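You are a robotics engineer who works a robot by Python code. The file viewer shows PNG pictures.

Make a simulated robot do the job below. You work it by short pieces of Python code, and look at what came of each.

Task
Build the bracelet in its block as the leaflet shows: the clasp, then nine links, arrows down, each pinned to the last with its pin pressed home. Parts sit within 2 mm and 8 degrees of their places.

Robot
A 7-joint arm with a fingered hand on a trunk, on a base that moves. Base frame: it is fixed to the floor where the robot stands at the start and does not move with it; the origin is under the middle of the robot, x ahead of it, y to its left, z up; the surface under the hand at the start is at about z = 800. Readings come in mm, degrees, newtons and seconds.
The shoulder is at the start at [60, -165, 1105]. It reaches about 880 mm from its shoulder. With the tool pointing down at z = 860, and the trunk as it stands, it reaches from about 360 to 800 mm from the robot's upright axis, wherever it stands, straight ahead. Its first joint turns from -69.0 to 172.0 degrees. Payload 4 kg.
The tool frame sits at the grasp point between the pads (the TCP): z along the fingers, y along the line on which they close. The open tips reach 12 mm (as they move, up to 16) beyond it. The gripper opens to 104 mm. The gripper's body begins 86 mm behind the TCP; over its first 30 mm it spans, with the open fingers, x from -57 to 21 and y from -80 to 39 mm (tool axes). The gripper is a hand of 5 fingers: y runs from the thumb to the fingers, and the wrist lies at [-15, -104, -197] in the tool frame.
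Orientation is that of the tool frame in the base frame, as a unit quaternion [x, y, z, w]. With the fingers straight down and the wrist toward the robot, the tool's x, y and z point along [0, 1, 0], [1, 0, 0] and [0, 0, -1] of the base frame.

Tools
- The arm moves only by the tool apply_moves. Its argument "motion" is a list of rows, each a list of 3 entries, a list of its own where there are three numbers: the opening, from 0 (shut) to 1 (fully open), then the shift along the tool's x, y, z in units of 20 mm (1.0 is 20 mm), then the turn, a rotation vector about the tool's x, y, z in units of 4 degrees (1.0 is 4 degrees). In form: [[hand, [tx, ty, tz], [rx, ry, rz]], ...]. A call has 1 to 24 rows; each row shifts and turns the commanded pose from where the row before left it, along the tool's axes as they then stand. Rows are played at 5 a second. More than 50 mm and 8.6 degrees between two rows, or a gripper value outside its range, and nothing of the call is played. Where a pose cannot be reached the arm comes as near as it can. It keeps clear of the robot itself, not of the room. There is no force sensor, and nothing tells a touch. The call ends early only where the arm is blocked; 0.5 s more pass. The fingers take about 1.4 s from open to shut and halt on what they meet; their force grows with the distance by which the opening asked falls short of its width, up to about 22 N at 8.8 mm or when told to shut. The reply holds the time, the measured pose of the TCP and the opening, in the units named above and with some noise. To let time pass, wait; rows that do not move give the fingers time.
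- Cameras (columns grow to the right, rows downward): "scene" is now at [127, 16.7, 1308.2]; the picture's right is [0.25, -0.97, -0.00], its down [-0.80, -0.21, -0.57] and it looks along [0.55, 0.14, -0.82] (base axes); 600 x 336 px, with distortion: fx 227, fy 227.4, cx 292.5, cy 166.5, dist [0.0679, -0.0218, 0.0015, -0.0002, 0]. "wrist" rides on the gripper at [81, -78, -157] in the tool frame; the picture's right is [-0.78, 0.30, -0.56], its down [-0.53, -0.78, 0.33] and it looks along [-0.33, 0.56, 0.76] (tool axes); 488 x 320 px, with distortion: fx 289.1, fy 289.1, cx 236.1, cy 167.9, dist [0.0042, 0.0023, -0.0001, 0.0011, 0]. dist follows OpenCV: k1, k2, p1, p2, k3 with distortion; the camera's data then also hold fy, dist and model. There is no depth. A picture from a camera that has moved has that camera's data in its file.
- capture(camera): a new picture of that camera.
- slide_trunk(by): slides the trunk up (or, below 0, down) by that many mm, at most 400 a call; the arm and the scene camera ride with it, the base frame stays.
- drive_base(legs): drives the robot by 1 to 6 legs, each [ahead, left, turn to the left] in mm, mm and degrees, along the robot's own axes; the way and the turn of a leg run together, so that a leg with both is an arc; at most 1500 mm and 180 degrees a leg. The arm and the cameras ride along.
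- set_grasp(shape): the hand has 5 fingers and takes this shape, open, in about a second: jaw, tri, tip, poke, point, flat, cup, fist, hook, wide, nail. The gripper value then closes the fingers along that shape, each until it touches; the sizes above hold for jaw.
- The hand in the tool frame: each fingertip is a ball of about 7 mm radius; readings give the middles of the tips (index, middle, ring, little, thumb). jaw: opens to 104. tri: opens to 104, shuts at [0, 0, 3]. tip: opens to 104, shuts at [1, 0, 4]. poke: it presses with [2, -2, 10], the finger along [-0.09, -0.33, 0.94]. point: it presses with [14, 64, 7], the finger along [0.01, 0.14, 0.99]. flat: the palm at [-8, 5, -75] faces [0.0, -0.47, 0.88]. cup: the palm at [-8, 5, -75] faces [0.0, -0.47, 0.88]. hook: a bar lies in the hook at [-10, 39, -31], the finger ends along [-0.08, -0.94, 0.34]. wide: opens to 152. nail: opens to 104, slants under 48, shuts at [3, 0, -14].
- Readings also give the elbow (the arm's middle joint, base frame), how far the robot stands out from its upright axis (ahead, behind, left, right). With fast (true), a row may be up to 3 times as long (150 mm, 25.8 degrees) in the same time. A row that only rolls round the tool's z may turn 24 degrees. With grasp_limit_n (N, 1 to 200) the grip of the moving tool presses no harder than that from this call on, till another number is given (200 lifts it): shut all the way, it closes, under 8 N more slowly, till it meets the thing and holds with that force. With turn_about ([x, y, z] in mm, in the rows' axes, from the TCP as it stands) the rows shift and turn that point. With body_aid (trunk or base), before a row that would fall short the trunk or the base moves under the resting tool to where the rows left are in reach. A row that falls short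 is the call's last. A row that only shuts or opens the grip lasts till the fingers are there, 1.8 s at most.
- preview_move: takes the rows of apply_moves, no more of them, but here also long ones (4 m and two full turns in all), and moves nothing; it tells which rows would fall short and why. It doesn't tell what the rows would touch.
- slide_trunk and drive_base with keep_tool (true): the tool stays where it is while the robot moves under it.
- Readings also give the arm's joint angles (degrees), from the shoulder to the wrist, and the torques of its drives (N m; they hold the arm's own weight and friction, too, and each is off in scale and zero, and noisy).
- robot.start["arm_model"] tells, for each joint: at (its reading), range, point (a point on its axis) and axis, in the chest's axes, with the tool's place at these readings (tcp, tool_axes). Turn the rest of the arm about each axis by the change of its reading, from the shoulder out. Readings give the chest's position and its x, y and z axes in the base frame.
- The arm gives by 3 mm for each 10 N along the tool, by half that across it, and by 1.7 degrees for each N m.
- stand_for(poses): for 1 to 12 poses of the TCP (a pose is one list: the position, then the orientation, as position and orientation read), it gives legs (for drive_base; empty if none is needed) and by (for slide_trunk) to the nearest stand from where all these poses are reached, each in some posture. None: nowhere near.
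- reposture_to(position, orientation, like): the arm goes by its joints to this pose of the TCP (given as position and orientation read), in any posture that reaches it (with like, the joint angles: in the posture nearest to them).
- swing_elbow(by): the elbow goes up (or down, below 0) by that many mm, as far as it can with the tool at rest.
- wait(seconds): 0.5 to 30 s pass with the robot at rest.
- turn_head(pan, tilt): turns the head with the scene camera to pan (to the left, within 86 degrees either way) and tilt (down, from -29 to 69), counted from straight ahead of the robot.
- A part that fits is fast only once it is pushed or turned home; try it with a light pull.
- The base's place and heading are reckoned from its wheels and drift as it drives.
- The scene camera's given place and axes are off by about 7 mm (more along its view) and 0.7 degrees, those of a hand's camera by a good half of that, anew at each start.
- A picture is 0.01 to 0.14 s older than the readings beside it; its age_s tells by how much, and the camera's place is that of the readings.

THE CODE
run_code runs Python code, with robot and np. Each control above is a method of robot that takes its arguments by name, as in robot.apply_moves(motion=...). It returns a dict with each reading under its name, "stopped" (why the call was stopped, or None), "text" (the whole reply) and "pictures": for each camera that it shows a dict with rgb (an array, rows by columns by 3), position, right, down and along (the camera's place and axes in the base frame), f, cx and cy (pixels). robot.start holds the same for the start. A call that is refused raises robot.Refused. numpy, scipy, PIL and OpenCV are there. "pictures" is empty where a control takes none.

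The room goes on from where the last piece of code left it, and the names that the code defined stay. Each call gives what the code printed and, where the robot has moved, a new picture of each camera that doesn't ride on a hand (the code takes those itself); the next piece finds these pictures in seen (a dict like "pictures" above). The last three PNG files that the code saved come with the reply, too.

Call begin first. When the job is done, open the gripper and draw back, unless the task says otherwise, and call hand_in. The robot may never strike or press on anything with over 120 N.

Request:
begin()

```text
The code runs in /workdir/runs/start0.
t: 0.0
position: [504.1, -21.6, 1130.3]
orientation: [0.707, 0.707, 0.0, -0.001]
grip_width: 103.5
shape: jaw
fingertips: [[5.5, 57.6, 3.4], [-10.9, 59.0, 3.8], [-27.7, 59.1, -0.9], [-43.4, 56.3, -18.8], [0.5, -59.9, 1.0]]
joint angles: [127.1, 33.2, -94.3, 107.1, -91.2, 85.9, -106.2]
joint torques: [16.68, -1.02, 7.13, -2.31, -0.69, -0.19, 0.23]
elbow: [294.8, -335.5, 1280.0]
trunk travel left (down, up): [-600.0, 310.0]
robot x, y, heading: [0.3, 0.6, -0.1]
stands out: [580.0, 240.0, 240.0, 401.0]
chest position: [3.6, -1.8, 1105.2]
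chest axes: [[1.0, 0.0, -0.0024], [0.0, 1.0, 0.0019], [0.0024, -0.0019, 1.0]]
head pan, tilt: [14.6, 55.5]
at 0 s; pictures: scene
```

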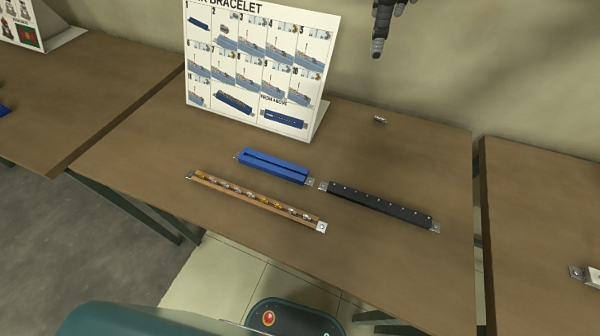

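```python
import numpy as np, cv2, time
from PIL import Image
print(robot.start.keys())
print({k:v for k,v in robot.start.items() if k not in('pictures',)})
def save(img,name,s=1,crop=None):
    a=img
    if crop is not None:
        a=a[crop[1]:crop[3],crop[0]:crop[2]]
    a=cv2.resize(np.ascontiguousarray(a),None,fx=s,fy=s,interpolation=cv2.INTER_CUBIC)
    Image.fromarray(a).save(name)
r=robot.capture(camera='scene'); p=r['pictures']['scene']
print({k:v for k,v in p.items() if k!='rgb'})
save(p['rgb'],'s.png',3)
r=robot.capture(camera='wrist'); w=r['pictures']['wrist']
print({k:v for k,v in w.items() if k!='rgb'})
save(w['rgb'],'w.png',3)
```

```text
dict_keys(['stopped', 'text', 't', 'position', 'orientation', 'grip_width', 'shape', 'fingertips', 'joint angles', 'joint torques', 'elbow', 'trunk travel left (down, up)', 'robot x, y, heading', 'stands out', 'chest position', 'chest axes', 'head pan, tilt', 'pictures', 'arm_model'])
{'stopped': None, 'text': 't: 0.0\nposition: [504.1, -21.6, 1130.3]\norientation: [0.707, 0.707, 0.0, -0.001]\ngrip_width: 103.5\nshape: jaw\nfingertips: [[5.5, 57.6, 3.4], [-10.9, 59.0, 3.8], [-27.7, 59.1, -0.9], [-43.4, 56.3, -18.8], [0.5, -59.9, 1.0]]\njoint angles: [127.1, 33.2, -94.3, 107.1, -91.2, 85.9, -106.2]\njoint torques: [16.68, -1.02, 7.13, -2.31, -0.69, -0.19, 0.23]\nelbow: [294.8, -335.5, 1280.0]\ntrunk travel left (down, up): [-600.0, 310.0]\nrobot x, y, heading: [0.3, 0.6, -0.1]\nstands out: [580.0, 240.0, 240.0, 401.0]\nchest position: [3.6, -1.8, 1105.2]\nchest axes: [[1.0, 0.0, -0.0024], [0.0, 1.0, 0.0019], [0.0024, -0.0019, 1.0]]\nhead pan, tilt: [14.6, 55.5]', 't': 0.0, 'position': [504.1, -21.6, 1130.3], 'orientation': [0.707, 0.707, 0.0, -0.001], 'grip_width': 103.5, 'shape': 'jaw', 'fingertips': [[5.5, 57.6, 3.4], [-10.9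, 59.0, 3.8], [-27.7, 59.1, -0.9], [-43.4, 56.3, -18.8], [0.5, -59.9, 1.0]], 'joint angles': [127.1, 33.2, -94.3, 107.1, -91.2, 85.9, -106.2], 'joint torques': [16.68, -1.02, 7.13, -2.31, -0.69, -0.19, 0.23], 'elbow': [294.8, -335.5, 1280.0], 'trunk travel left (down, up)': [-600.0, 310.0], 'robot x, y, heading': [0.3, 0.6, -0.1], 'stands out': [580.0, 240.0, 240.0, 401.0], 'chest position': [3.6, -1.8, 1105.2], 'chest axes': [[1.0, 0.0, -0.0024], [0.0, 1.0, 0.0019], [0.0024, -0.0019, 1.0]], 'head pan, tilt': [14.6, 55.5], 'arm_model': {'at': [127.13, 33.24, -94.3, 107.06, -91.23, 85.95, -106.16], 'range': [[-66.0, 170.0], [-23.0, 147.0], [-147.0, 147.0], [2.0, 144.0], [-164.0, 164.0], [-115.0, 115.0], [-172.0, 172.0]], 'point': [[57.3, -92.8, 0.2], [57.3, -162.8, 0.4], [125.2, -218.7, 52.1], [293.2, -332.2, 178.3], [335.8, -239.6, 200.8], [393.3, -31.1, 224.5], [426.5, -31.2, 180.7]], 'axis': [[0.0, -1.0, 0.0019], [0.6055, -0.0016, -0.7958], [0.6656, -0.5472, 0.5075], [-0.5711, 0.0642, 0.8183], [0.2639, 0.9584, 0.109], [-0.7648, 0.2768, -0.5817], [0.6049, -0.0023, -0.7963]], 'slides': [False, False, False, False, False, False, False], 'tcp': [498.5, -16.6, 27.6], 'tool_axes': [[0.0001, 1.0, -0.0028], [1.0, -0.0001, 0.0038], [0.0038, -0.0028, -1.0]]}}
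{'position': array([ 127. ,   16.7, 1308.2]), 'right': array([ 0.2523, -0.9676, -0.0025]), 'down': array([-0.7986, -0.2068, -0.5652]), 'along': array([ 0.5464,  0.1446, -0.825 ]), 'f': 227.0, 'cx': 292.5, 'cy': 166.5, 'fy': 227.4, 'dist': array([ 0.0679, -0.0218,  0.0015, -0.0002,  0.    ]), 'model': 'radial', 'age_s': 0.095}
{'position': array([ 427.3,   59.6, 1288.2]), 'right': array([ 0.2965, -0.776 ,  0.5567]), 'down': array([-0.7769, -0.5351, -0.3319]), 'along': array([ 0.5554, -0.3341, -0.7616]), 'f': 289.1, 'cx': 236.1, 'cy': 167.9, 'fy': 289.1, 'dist': array([ 0.0042,  0.0023, -0.0001,  0.0011,  0.    ]), 'model': 'radial', 'age_s': 0.105}
at 0 s; pictures: s.png, w.png
```

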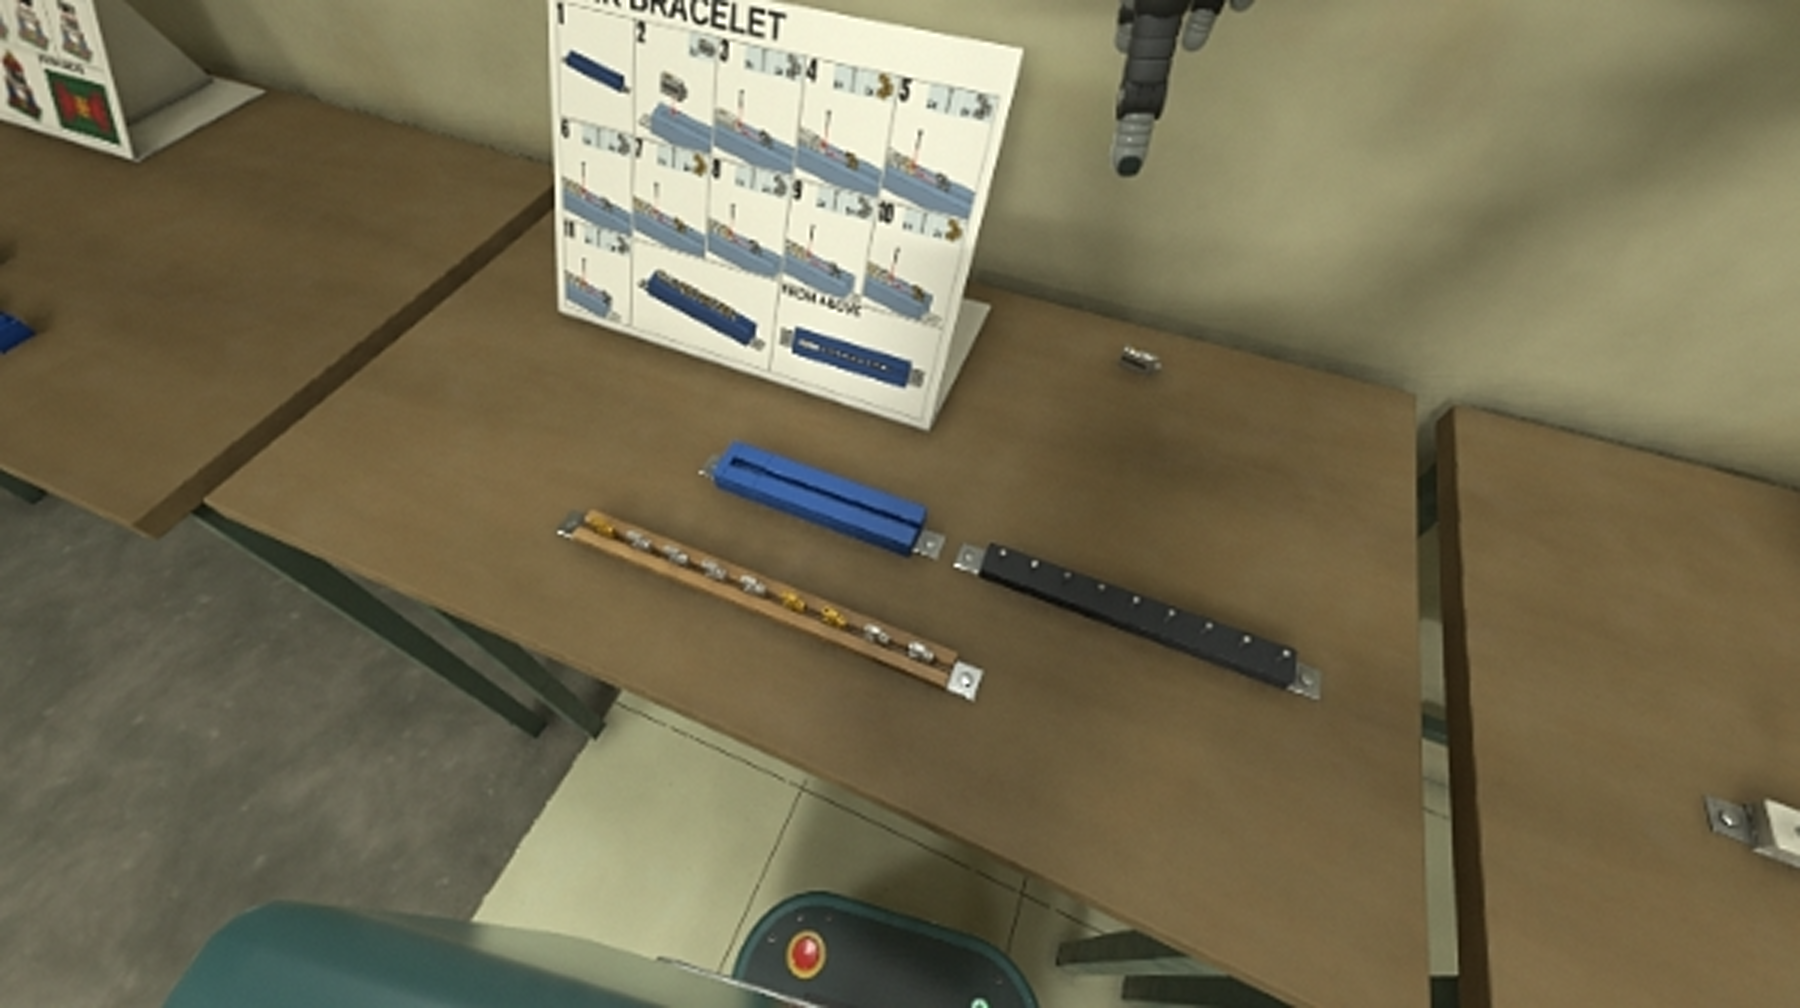

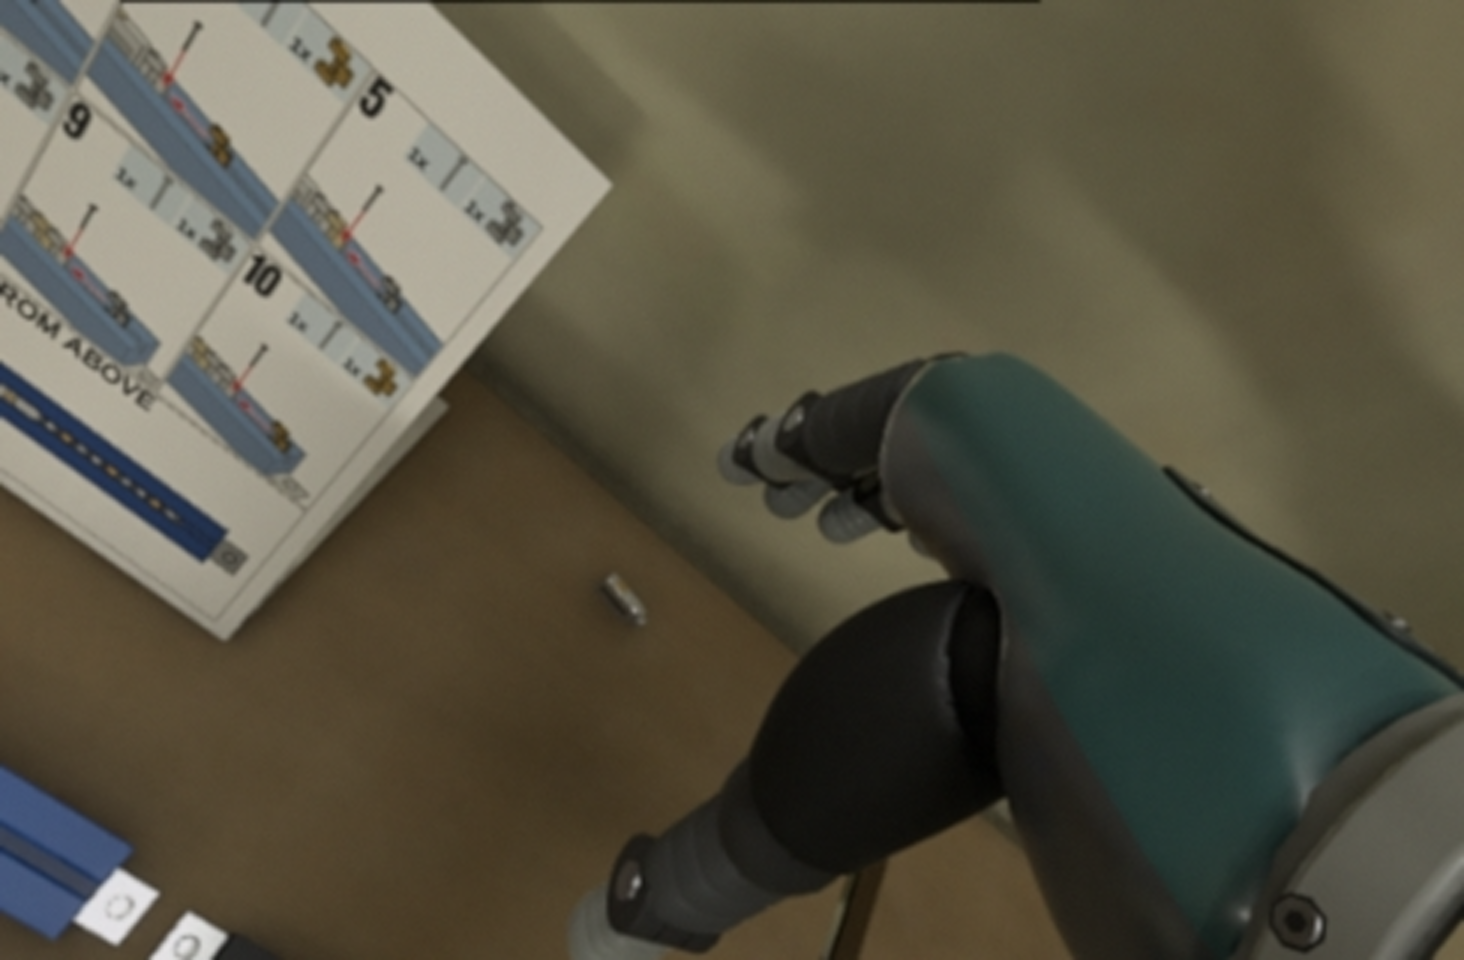

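```python
from scipy.spatial.transform import Rotation as Rot
def Kd(p):
    return np.array([[p['f'],0,p['cx']],[0,p.get('fy',p['f']),p['cy']],[0,0,1.]]), np.array(p.get('dist',np.zeros(5)),float)
def ray(p,u,v):
    K,d=Kd(p)
    x=cv2.undistortPoints(np.array([[[u,v]]],float),K,d)[0,0]
    r=p['right']*x[0]+p['down']*x[1]+p['along']
    return r/np.linalg.norm(r)
def hit(p,u,v,z):
    r=ray(p,u,v); return p['position']+r*(z-p['position'][2])/r[2]
def proj(p,X):
    X=np.atleast_2d(np.array(X,float))-p['position']
    Xc=np.stack([X@p['right'],X@p['down'],X@p['along']],1)
    K,d=Kd(p)
    return cv2.projectPoints(Xc,np.zeros(3),np.zeros(3),K,d)[0][:,0]
for n,(u,v,z) in dict(blockL=(725,460,825),blockR=(920,520,825),rackL=(590,520,815),rackR=(950,665,815),pinL=(1003,552,830),pinR=(1287,653,830),clasp=(1140,360,805),leafBL=(560,312,800),leafBR=(930,428,800),leafback=(990,305,800),tFL=(208,500,800),tBR=(1415,395,800),tfr=(1130,940,800)).items():
    print(n,hit(p,u/3,v/3,z).round(0))
print(hit(w,625/3,600/3,805),hit(w,225/3,638/3,800),hit(w,118/3,907/3,803),hit(p,930/3,545/3,803))
```

```text
blockL [454. 244. 825.]
blockR [436.  61. 825.]
rackL [372. 335. 815.]
rackR [322.  13. 815.]
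pinL [420. -10. 830.]
pinR [ 388. -219.  830.]
clasp [ 696. -112.  805.]
leafBL [617. 505. 800.]
leafBR [558.  78. 800.]
leafback [749.  51. 800.]
tFL [318. 669. 800.]
tBR [ 715. -370.  800.]
tfr [ 186. -127.  800.]
[ 677.21552824 -121.30716018  805.        ] [544.58430341  66.37563607 800.        ] [424.8100893   39.02691955 803.        ] [427.14614648  49.6583735  803.        ]
at 0 s; pictures: none, as the robot has not moved
```

```python
def tri(obs):
    A=np.zeros((3,3));b=np.zeros(3)
    for (pp,u,v) in obs:
        r=ray(pp,u,v);M=np.eye(3)-np.outer(r,r);A+=M;b+=M@pp['position']
    X=np.linalg.solve(A,b)
    return X,[float(np.linalg.norm(proj(pp,X)[0]-[u,v]).round(2)) for pp,u,v in obs]
def s3(u): return (u+0.5)/3-0.5
print(tri([(p,s3(1022),s3(48)),(w,s3(612),s3(183))]))
print(tri([(p,s3(930),s3(428)),(w,s3(225),s3(638))]))
print(tri([(p,s3(1140),s3(360)),(w,s3(625),s3(600))]))
print(tri([(p,s3(930),s3(545)),(w,s3(118),s3(907))]))
ST={}
def upd(r):
    ST['r']=r
    if 'position' in r:
        ST['p']=np.array(r['position'],float); ST['R']=Rot.from_quat(r['orientation']).as_matrix()
    return r
upd(robot.start)
R0=np.array([[0,1,0],[1,0,0],[0,0,-1.]])
CMD={'p':ST['p'].copy(),'R':R0.copy(),'g':1.0}
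def rows_to(p0,Ra,p1,Rb,g,step=25,astep=6,nmin=1):
    rv=Rot.from_matrix(Ra.T@Rb).as_rotvec()
    n=int(max(nmin,np.ceil(np.linalg.norm(p1-p0)/step-1e-9),np.ceil(np.degrees(np.linalg.norm(rv))/astep-1e-9)))
    rows=[];R=Ra.copy();d=(p1-p0)/n
    for i in range(n):
        rows.append([float(g),[float(x) for x in R.T@d/20],[float(x) for x in np.degrees(rv)/n/4]])
        R=R@Rot.from_rotvec(rv/n).as_matrix()
    return rows
def prev(p1,R1):
    rv=Rot.from_matrix(CMD['R'].T@R1).as_rotvec()
    rows=rows_to(CMD['p'],CMD['R'],np.array(p1,float),R1,CMD['g'],step=1e5,astep=1e5,nmin=10)
    return robot.preview_move(motion=rows)['text']
CAMP=np.array([81,-78,-157.])
CAMR=R0.T@np.stack([w['right'],w['down'],w['along']],1)
print(CAMR, ST['R'].T@(w['position']-ST['p']), ST['R'].T@np.stack([w['right'],w['down'],w['along']],1))
def Rz(a): return Rot.from_euler('z',a,degrees=True).as_matrix()
def Ry(a): return Rot.from_euler('y',a,degrees=True).as_matrix()
def Rx(a): return Rot.from_euler('x',a,degrees=True).as_matrix()
print(prev([400,200,1000],Ry(-30)@R0))
print(r.keys())
```

```text
(array([ 648.76812732,   50.05825621, 1094.82340217]), [2.11, 4.35])
(array([537.73280038,  71.12131393, 825.96259197]), [1.65, 3.54])
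(array([ 657.93233434, -104.51606138,  840.91424549]), [0.9, 1.32])
(array([424.13238128,  45.0529588 , 811.08905989]), [2.06, 4.6])
[[-0.776  -0.5351 -0.3341]
 [ 0.2965 -0.7769  0.5554]
 [-0.5567  0.3319  0.7616]] [  81.42317978  -77.02317978 -157.67620484] [[-0.77521152 -0.53556969 -0.33517634]
 [ 0.29571152 -0.77643031  0.55647634]
 [-0.55821586  0.33224134  0.76034034]]
every row is in reach
fingertips at the last pose, as now bent (base frame): [[450.0, 208.0, 1027.0], [452.0, 191.0, 1026.0], [450.0, 174.0, 1030.0], [439.0, 159.0, 1045.0], [349.0, 202.0, 969.0]]
dict_keys(['stopped', 'text', 'taken', 'pictures'])
at 0 s; pictures: scene
```

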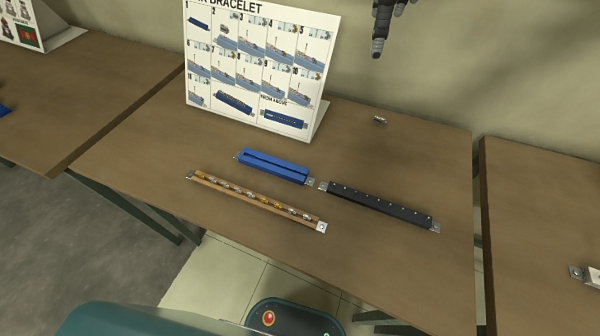

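```python
def play(rows,**kw):
    r=None
    for i in range(0,len(rows),24):
        r=upd(robot.apply_moves(motion=rows[i:i+24],**kw))
        if r['stopped']:
            print('STOPPED',r['stopped']); print(r['text'])
            CMD['p']=ST['p'].copy();CMD['R']=ST['R'].copy()
            return r
    return r
def go(p1=None,R1=None,g=None,step=25,astep=6,nmin=1,hold=0,quiet=False,**kw):
    p1=CMD['p'].copy() if p1 is None else np.array(p1,float)
    R1=CMD['R'].copy() if R1 is None else R1
    g=CMD['g'] if g is None else g
    rows=rows_to(CMD['p'],CMD['R'],p1,R1,g,step,astep,nmin)+[[float(g),[0,0,0],[0,0,0]]]*hold
    CMD['p']=p1;CMD['R']=R1;CMD['g']=g
    r=play(rows,**kw)
    if not quiet:
        print('t',r['t'],'pos',ST['p'],'err',(ST['p']-CMD['p']).round(1),'rot err',np.degrees(Rot.from_matrix(ST['R']@CMD['R'].T).as_rotvec()).round(2),'w',r['grip_width'])
    return r
def cap(cam='wrist',n=1):
    ps=[robot.capture(camera=cam)['pictures'][cam] for i in range(n)]
    q=dict(ps[-1])
    if n>1:
        q['rgb']=np.mean([a['rgb'].astype(np.float32) for a in ps],0)
        for k in ('position','right','down','along'): q[k]=np.mean([a[k] for a in ps],0)
    q['tcp']=ST['p'].copy();q['cmdp']=CMD['p'].copy();q['cmdR']=CMD['R'].copy()
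    return q
def u8(a,gain=1.0,gam=1.0):
    return np.clip(255*(np.clip(a*gain,0,None)/255.)**gam,0,255).astype(np.uint8)
def plane_view(q,O,ex,ey,W,H,s):
    # image of plane: O is centre, ex right, ey down, s px/mm
    xs=(np.arange(int(W*s))-W*s/2)/s; ys=(np.arange(int(H*s))-H*s/2)/s
    X=np.array(O,float)+xs[None,:,None]*np.array(ex,float)+ys[:,None,None]*np.array(ey,float)
    X=X-q['position']
    x=(X@q['right'])/(X@q['along']);y=(X@q['down'])/(X@q['along'])
    K,d=Kd(q);r2=x*x+y*y;k=1+d[0]*r2+d[1]*r2*r2
    xd=x*k+2*d[2]*x*y+d[3]*(r2+2*x*x);yd=y*k+d[2]*(r2+2*y*y)+2*d[3]*x*y
    return cv2.remap(q['rgb'].astype(np.float32),(K[0,0]*xd+K[0,2]).astype(np.float32),(K[1,1]*yd+K[1,2]).astype(np.float32),cv2.INTER_CUBIC)
CMD['p']=ST['p'].copy()
print(prev([450,240,1000],Ry(-30)@R0))
go([440,100,1080],Ry(-15)@R0)
r=go([450,230,980],Ry(-30)@R0,hold=2)
print(r['text'])
q=cap(n=4); save(u8(q['rgb']),'w.png',3)
```

```text
every row is in reach
fingertips at the last pose, as now bent (base frame): [[500.0, 248.0, 1027.0], [502.0, 231.0, 1027.0], [500.0, 214.0, 1030.0], [489.0, 199.0, 1046.0], [399.0, 242.0, 969.0]]
t 2.5 pos [ 440.4  100.5 1081.2] err [0.4 0.5 1.2] rot err [ 0.18  0.05 -0.14] w 103.7
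t 5.2 pos [447.6 233.  980.8] err [-2.4  3.   0.8] rot err [ 0.18  0.18 -0.04] w 103.7
t: 5.2
position: [447.6, 233.0, 980.8]
orientation: [0.684, 0.683, 0.183, 0.181]
grip_width: 103.7
shape: jaw
fingertips: [[5.5, 57.6, 3.4], [-10.9, 59.0, 3.8], [-27.7, 59.1, -0.9], [-43.4, 56.3, -18.8], [0.5, -59.9, 1.0]]
joint angles: [110.8, -14.4, -102.5, 105.8, -132.9, 102.4, -59.3]
joint torques: [15.42, 4.72, 6.93, -1.17, -0.95, 0.44, 0.32]
elbow: [363.9, -59.8, 1215.8]
joints allow a turn about the tool's z of: [30.0, -90.0]
trunk travel left (down, up): [-600.0, 310.0]
robot x, y, heading: [0.3, 0.6, -0.1]
stands out: [509.0, 240.0, 269.0, 240.0]
chest position: [3.1, 0.5, 1103.6]
chest axes: [[1.0, 0.0, -0.0023], [0.0, 1.0, -0.0001], [0.0023, 0.0001, 1.0]]
head pan, tilt: [14.6, 55.5]
at 5 s; pictures: scene, w.png
```

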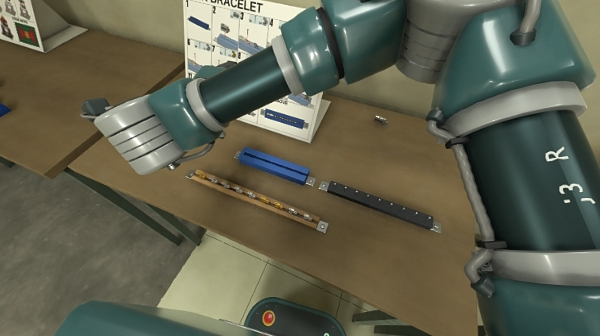

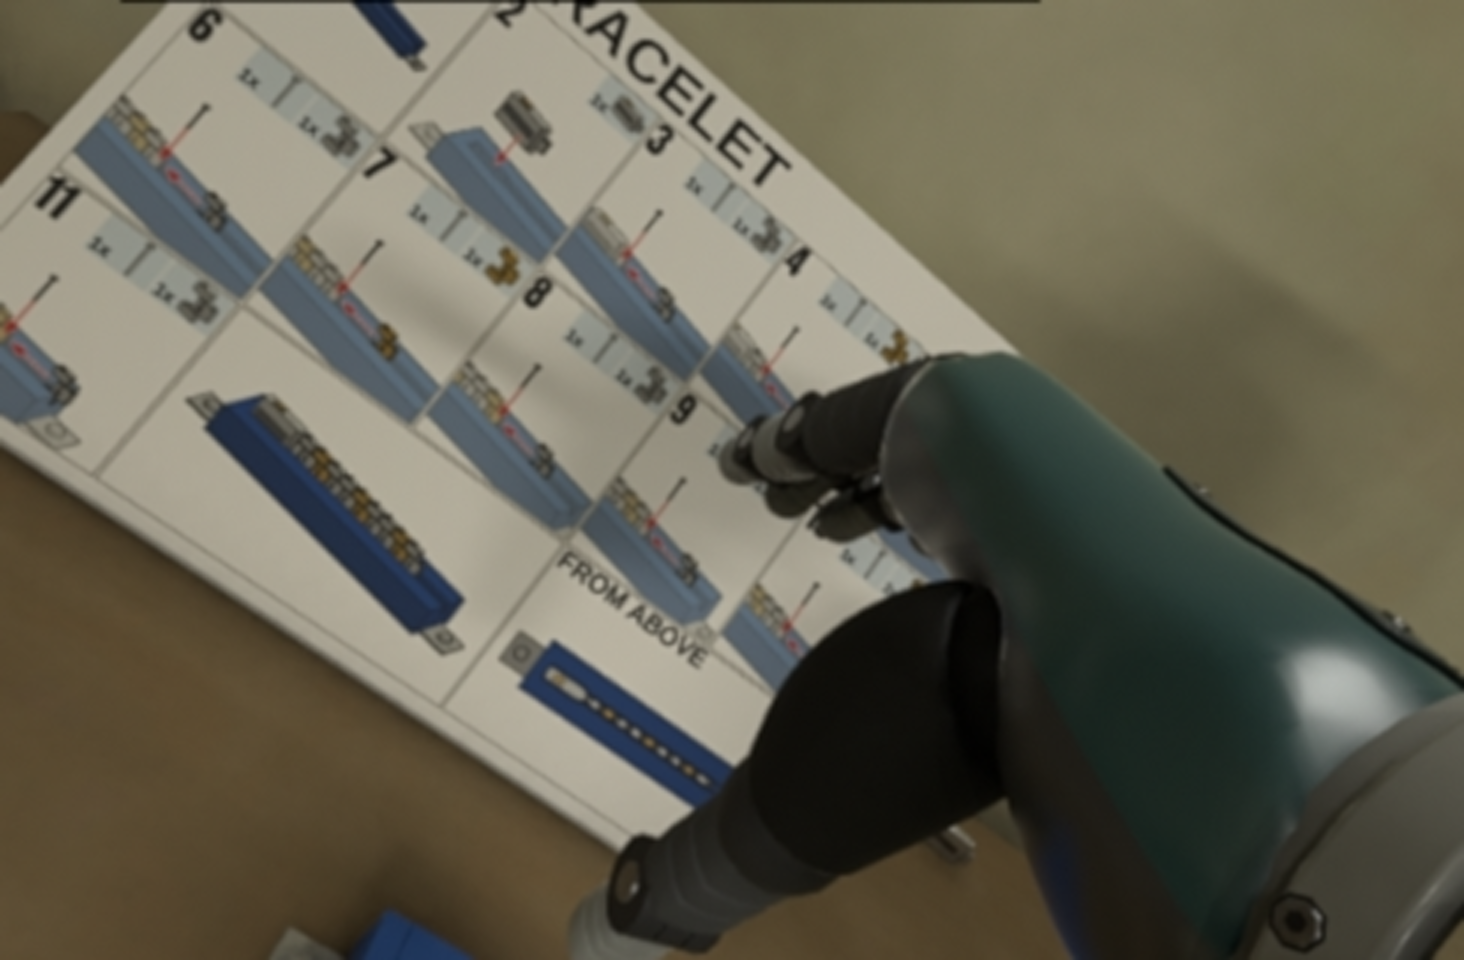

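```python
def T(*obs): 
    X,e=tri([(a,s3(u),s3(v)) for a,u,v in obs]); print(X.round(1),e); return X
a=T((w,77,120),(q,684,408))
b=T((w,143,403),(q,698,657))
c=T((w,68,255),(q,651,524))
d=T((w,237,387),(q,787,627))
e=T((w,168,79),(q,767,371))
f=T((p,571,235),(q,57,197))
g=T((p,641,32),(q,511,12))
h=T((p,632,342),(q,96,475))
i_=T((p,771,378),(q,441,707))
P=np.array([a,b,c,d,e,f,g,h,i_]);m=P.mean(0);n=np.linalg.svd(P-m)[2][2];n*=np.sign(n[0]);print(m,n,((P-m)@n).round(1))
LO=m;LN=n;Lex=np.cross(LN,[0,0,1.]);Lex/=np.linalg.norm(Lex);Ley=np.cross(LN,Lex);print(Lex,Ley)
save(u8(plane_view(q,LO,Lex,Ley,500,360,3),1.3),'w.png')
```

```text
[654.2 215.7 951.9] [2.08, 1.53]
[599.9 150.1 879.4] [2.08, 2.02]
[626.2 200.  908.8] [2.13, 1.8]
[614.9 121.2 908.9] [1.81, 1.69]
[670.  193.5 984.2] [1.75, 1.22]
[613.9 445.  902.3] [2.19, 5.49]
[ 714.1  371.7 1035.8] [5.21, 9.73]
[561.7 381.8 840.8] [1.03, 2.95]
[559.7 239.1 825.9] [0.15, 0.36]
[623.83358733 257.56086869 915.31543895] [ 0.8012037   0.00629732 -0.59835857] [ 2.2  1.6  5.4 -4.2 -4.6  1.   0.9 -4.4  2. ]
[ 0.00785958 -0.99996911  0.        ] [-0.59834008 -0.00470284 -0.80122845]
at 5 s; pictures: w.png
```

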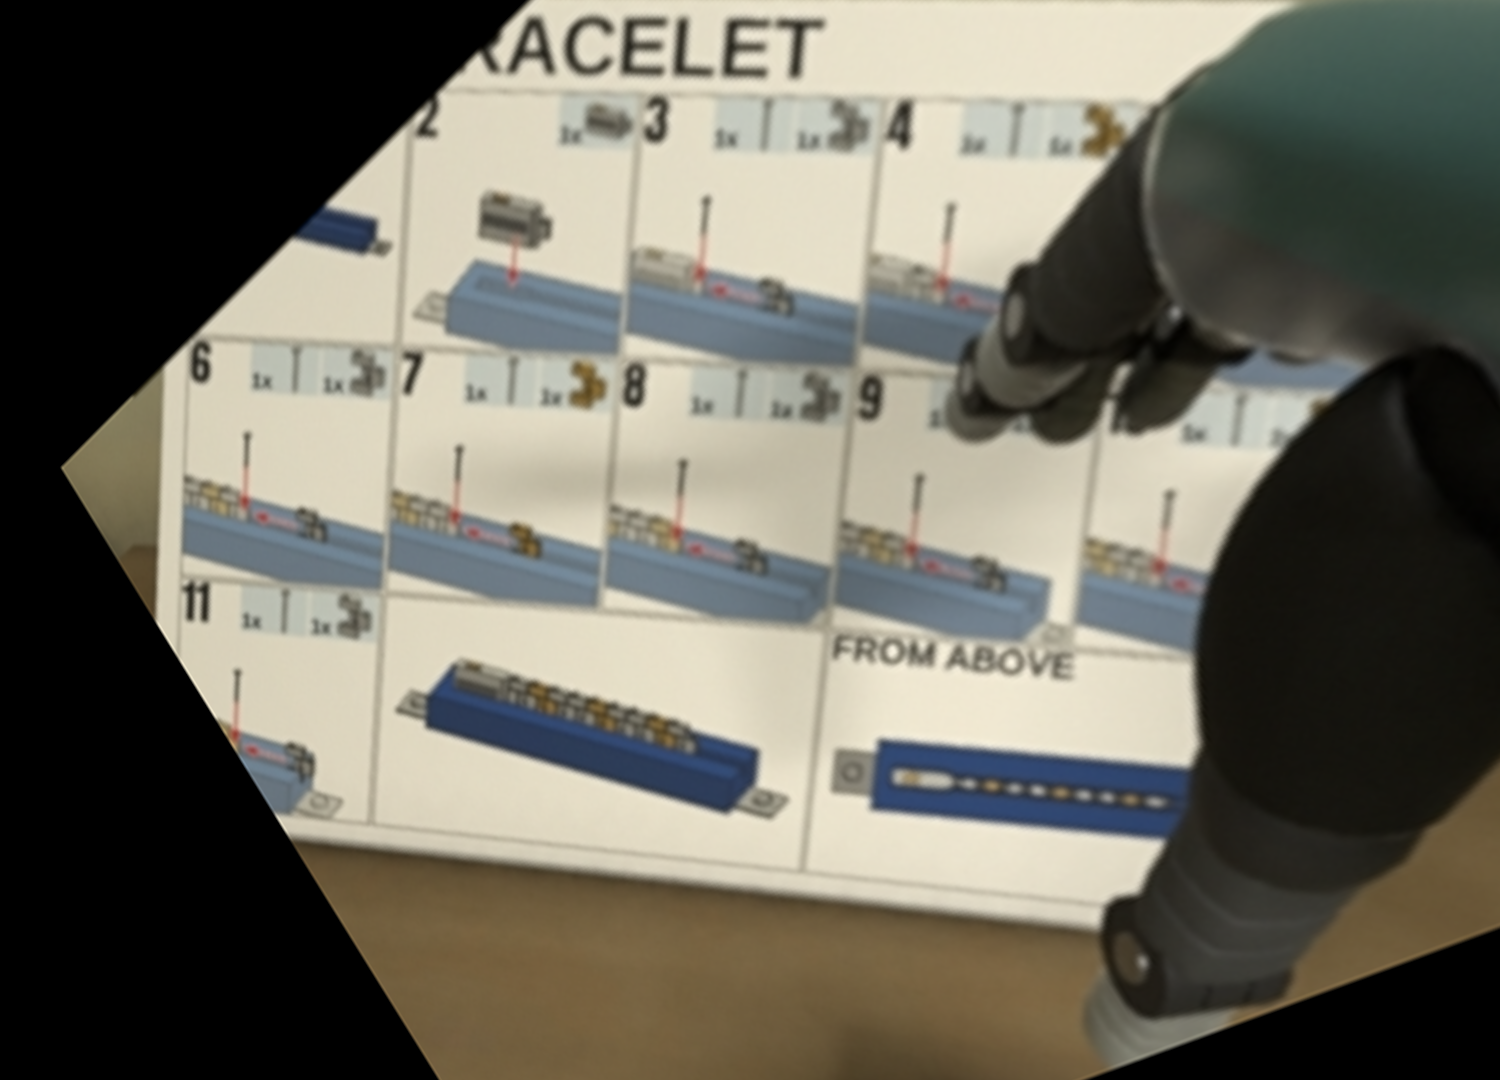

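```python
# refit leaflet plane from bottom edge + lean
Pb=np.array([hit(p,s3(560),s3(312),800),hit(p,s3(930),s3(428),800)]);print(Pb)
print(hit(q,s3(0),s3(445),800),hit(q,s3(620),s3(860),800))
HP=np.array([[6,7,4],[-11,7,4],[-27,8,0],[-42,10,-12],[0,-8,3],[6,35,-20],[-11,38,-20],[-28,35,-25],[10,45,-60],[-40,40,-60],[0,-35,-25],[10,-55,-70],[81,-78,-157]],float)
def pose_cam(campos,R): return np.array(campos)-R@CAMP
LN=np.array([0.82,-0.09,-0.565]);LN/=np.linalg.norm(LN);Lex=np.cross(LN,[0,0,1.]);Lex/=np.linalg.norm(Lex);Ley=np.cross(LN,Lex)
print(((P-LO)@LN).round(0))
def leafpt(u,v):
    r=ray(q,s3(u),s3(v));return q['position']+r*((LO-q['position'])@LN)/(r@LN)
tg=leafpt(600,190);print(tg)
R=Rz(-30)@Ry(-8)@R0
dirc=R@CAMR@np.array([-0.4,-0.25,1]);dirc/=np.linalg.norm(dirc);print(dirc,dirc@LN)
cp=tg-dirc*195
tp=pose_cam(cp,R);print(tp,((tp+HP@R.T-LO)@LN).round(0))
print(prev(tp,R))
```

```text
[[618.25032821 506.51485236 800.        ]
 [558.90720872  78.76502808 800.        ]]
[600.99289099 424.61082048 800.        ] [553.33971528 132.55021799 800.        ]
[  8.  10.  11.   9.   5. -18.  -4. -20.  -0.]
[685.88600082 298.31163826 998.88253595]
[ 0.637433   -0.2530731  -0.72775901] 0.9567870472071502
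[606.90196358 227.96729194 996.17895781] [ -48.  -53.  -61.  -72.  -60.  -45.  -48.  -59.  -63.  -83.  -97. -137.
 -187.]
every row is in reach
fingertips at the last pose, as now bent (base frame): [[659.0, 207.0, 1002.0], [651.0, 191.0, 1001.0], [642.0, 177.0, 1005.0], [631.0, 166.0, 1023.0], [555.0, 259.0, 986.0]]
at 5 s; pictures: scene
```

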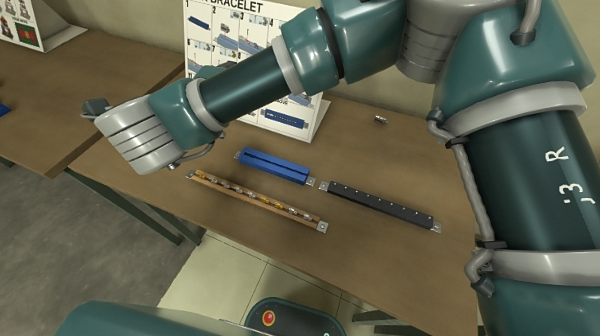

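```python
go(g=0.0)
go(tp-LN*50,R,hold=2)
q2=cap(n=4); save(u8(q2['rgb'],1.2),'w.png',3)
```

```text
t 9.2 pos [447.5 233.  980.7] err [-2.5  3.   0.7] rot err [ 0.1   0.26 -0.06] w 0.0
t 12.0 pos [ 564.   233.4 1027.5] err [-1.9  0.9  3.1] rot err [0.09 0.17 0.02] w 0.0
at 12 s; pictures: scene, w.png
```

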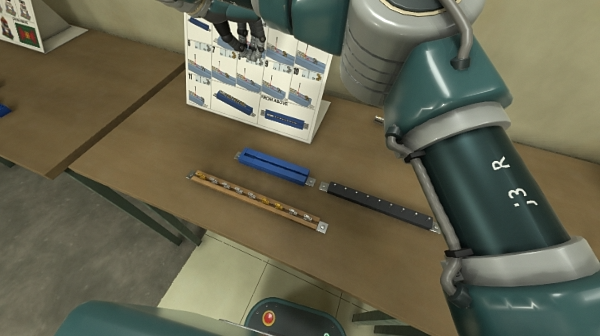

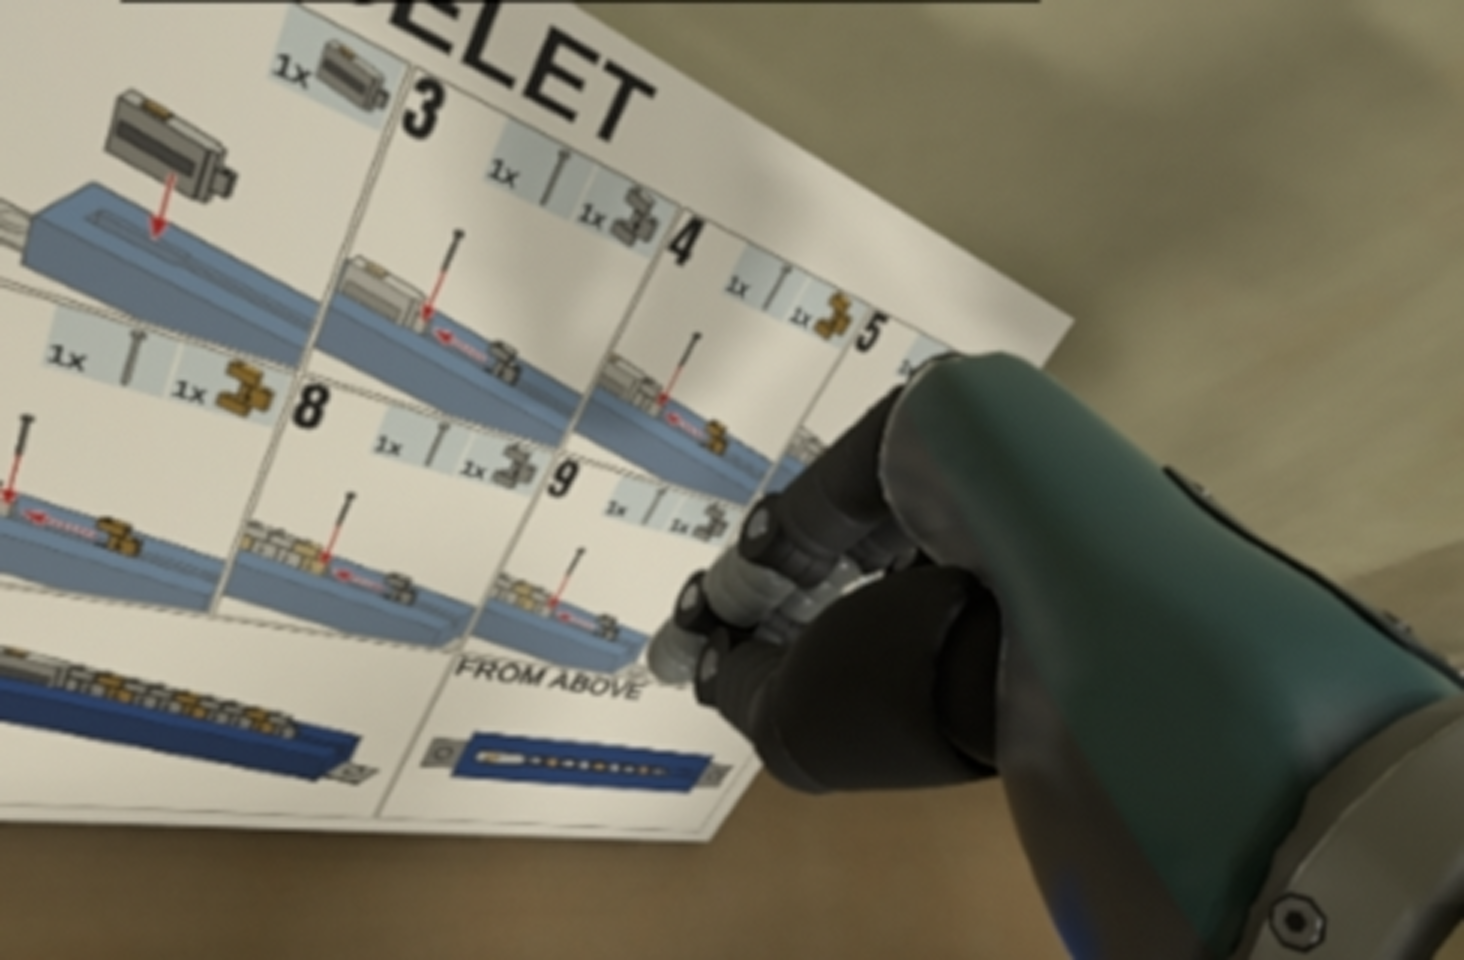

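```python
P=[T((q2,563,479),(q,684,408),(w,77,120)),
T((q2,553,606),(q,651,524),(w,68,255)),
T((q2,662,404),(q,767,371),(w,168,79)),
T((q2,427,320),(q,626,256)),
T((q2,158,238),(q,498,163)),
T((q2,377,816),(q,441,707)),
T((q2,10,503),(q,342,289)),
T((q2,1073,320),(w,612,183)),
T((q2,710,840),(w,225,638))]
P=np.array(P);m=P.mean(0);n=np.linalg.svd(P-m)[2][2];n*=np.sign(n[0]);print(m,n,((P-m)@n).round(1))
LO=m;LN=n;Lex=np.cross(LN,[0,0,1.]);Lex/=np.linalg.norm(Lex);Ley=np.cross(LN,Lex)
print(((CMD['p']+HP@CMD['R'].T-LO)@LN).round(0))
save(u8(plane_view(q2,(P[3]+P[4])/2+Lex*10,Lex,Ley,200,200,6),1.3),'w.png')
```

```text
[652.9 215.7 952.1] [1.12, 1.82, 2.16]
[625.  200.2 909. ] [1.12, 2.05, 2.25]
[668.2 193.6 984.2] [1.88, 1.68, 1.98]
[675.1 273.9 986.3] [0.87, 0.54]
[684.  336.6 981.9] [1.34, 0.68]
[571.8 235.  813.6] [0.54, 0.49]
[645.  357.4 912.9] [1.05, 0.57]
[ 691.9   43.6 1058.1] [0.77, 0.81]
[543.9  67.1 802.6] [0.22, 0.22]
[639.74840161 213.66346209 933.40032276] [ 0.85700664 -0.10522773 -0.50444697] [ 1.6  1.1  0.9 -2.7  0.5 -0.  -0.3 -0.3 -0.7]
[-102. -107. -115. -126. -115.  -96. -100. -111. -112. -133. -152. -190.
 -236.]
at 12 s; pictures: w.png
```

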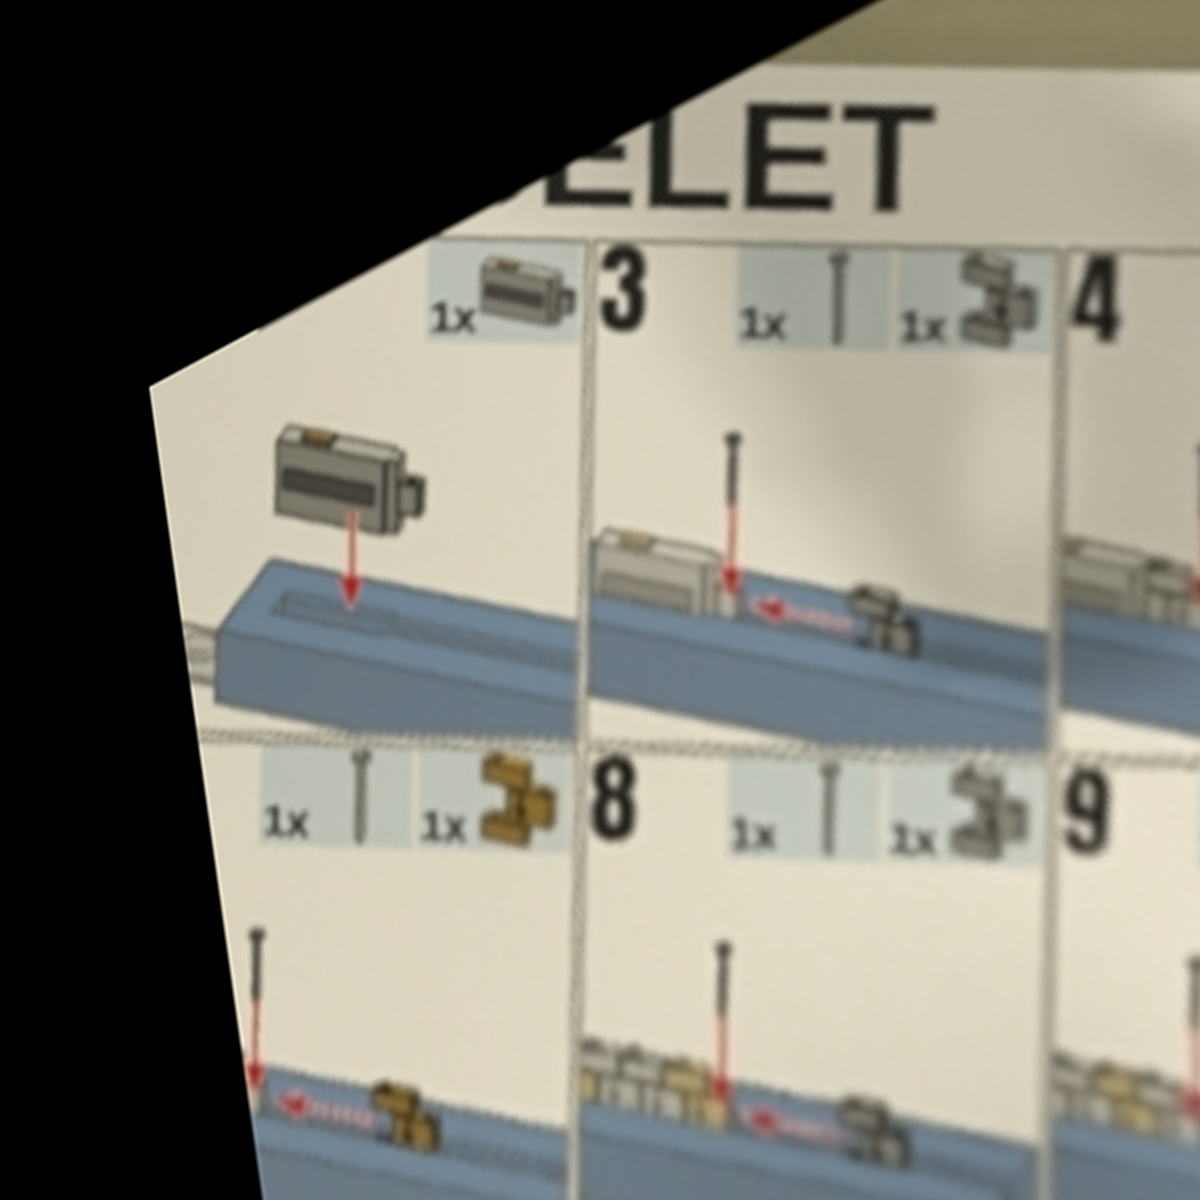

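```python
def leafpt(qq,u,v):
    r=ray(qq,s3(u),s3(v));return qq['position']+r*((LO-qq['position'])@LN)/(r@LN)
tg=leafpt(q2,245,390);print(tg)
R=CMD['R']
dirc=R@CAMR@np.array([-0.55,-0.25,1]);dirc/=np.linalg.norm(dirc)
cp=tg-dirc*168/(dirc@LN)
tp=pose_cam(cp,R);print(tp,((tp+HP@R.T-LO)@LN).round(0))
go(tp,R,step=15,hold=2)
q3=cap(n=8); save(u8(q3['rgb'],1.2),'w.png',3)
save(u8(plane_view(q3,tg+Lex*10-Ley*20,Lex,Ley,140,140,8),1.3),'w2.png')
```

```text
[664.03914337 311.26210662 954.3088507 ]
[596.87814796 216.48572073 946.44599072] [ -34.  -40.  -47.  -58.  -48.  -29.  -32.  -43.  -45.  -65.  -84. -122.
 -168.]
t 13.8 pos [594.7 218.5 945.1] err [-2.2  2.  -1.3] rot err [0.09 0.17 0.02] w 0.0
at 14 s; pictures: scene, w.png, w2.png
```

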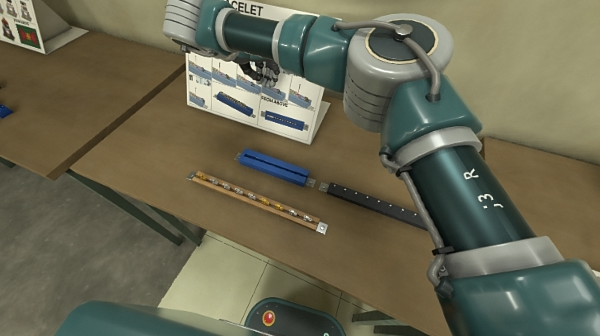

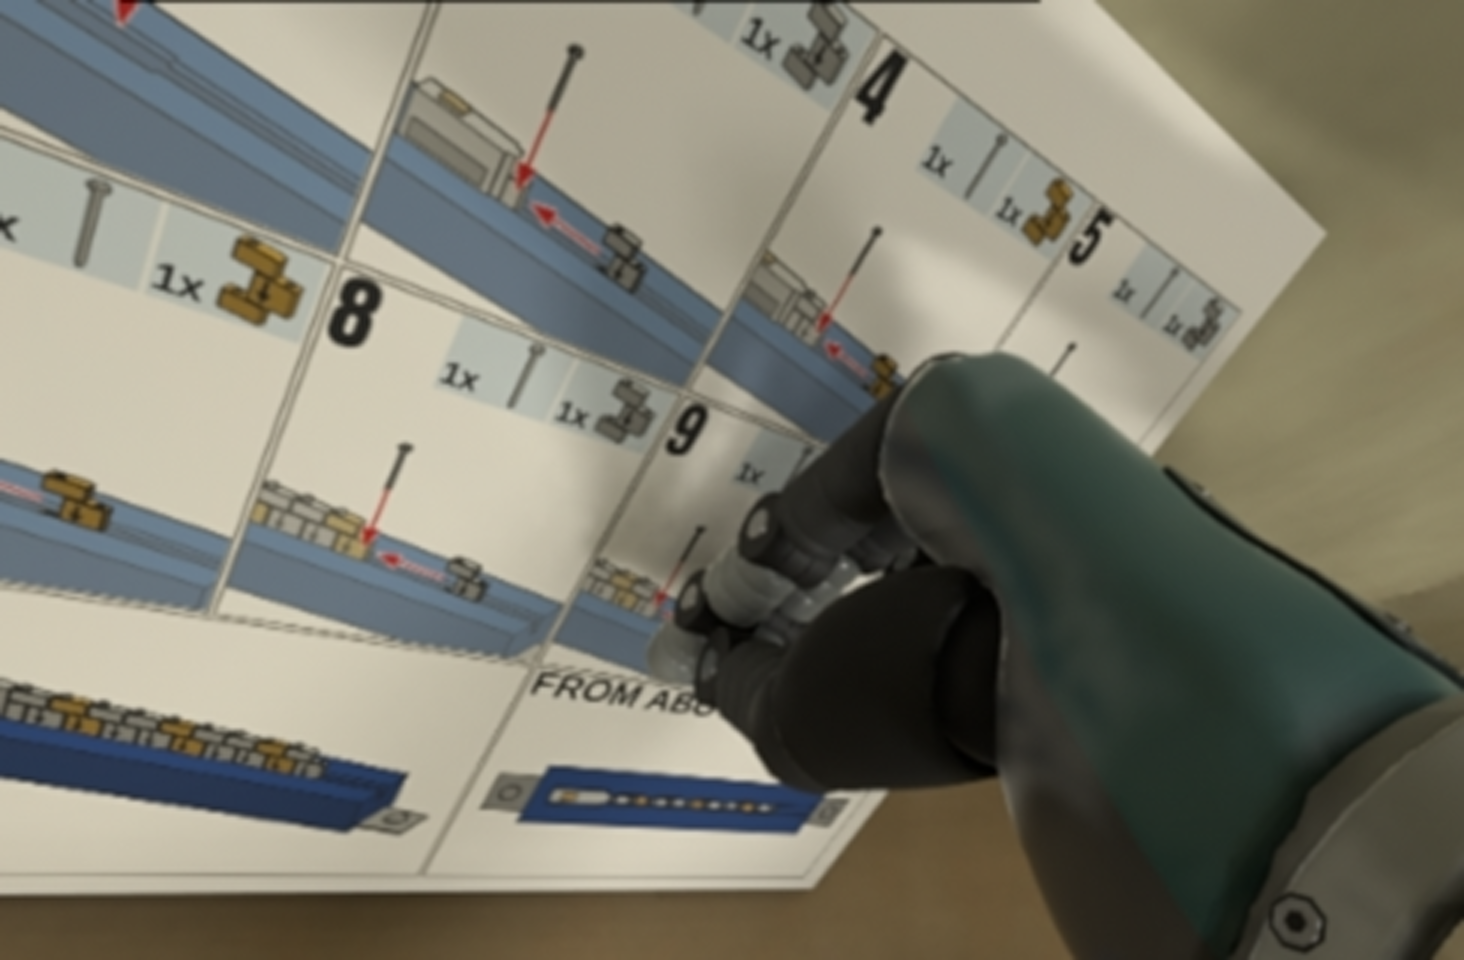

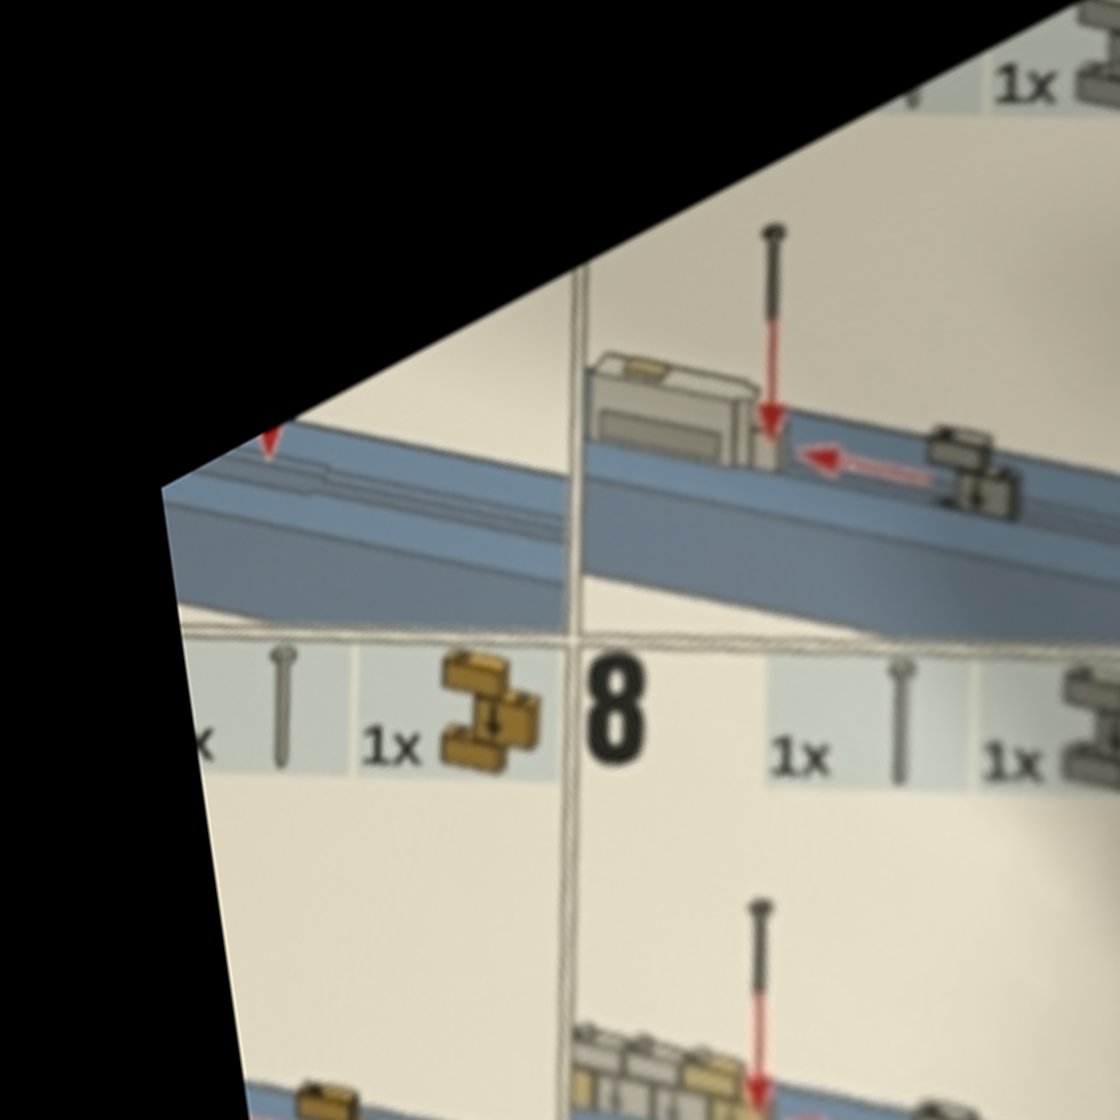

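```python
tg=leafpt(q3,130,730);print(tg)
R=CMD['R']
dirc=R@CAMR@np.array([-0.5,-0.1,1]);dirc/=np.linalg.norm(dirc)
cp=tg-dirc*170/(dirc@LN)
tp=pose_cam(cp,R);print(tp,((tp+HP@R.T-LO)@LN).round(0))
tp=tp+Ley*min(0,(862-tp[2])/Ley[2]);print(tp)
go(tp,R,step=15,hold=2)
q4=cap(n=8); save(u8(q4['rgb'],1.2),'w.png',3)
save(u8(plane_view(q4,tg,Lex,Ley,160,100,9),1.3),'w2.png')
```

```text
[609.51038092 315.50394988 860.78490533]
[554.18883222 232.78804497 874.48504023] [ -36.  -42.  -49.  -60.  -50.  -31.  -34.  -45.  -47.  -67.  -86. -124.
 -170.]
[554.18883222 232.78804497 874.48504023]
t 15.7 pos [551.7 234.9 875.3] err [-2.5  2.1  0.8] rot err [0.09 0.17 0.02] w 0.0
at 16 s; pictures: scene, w.png, w2.png
```

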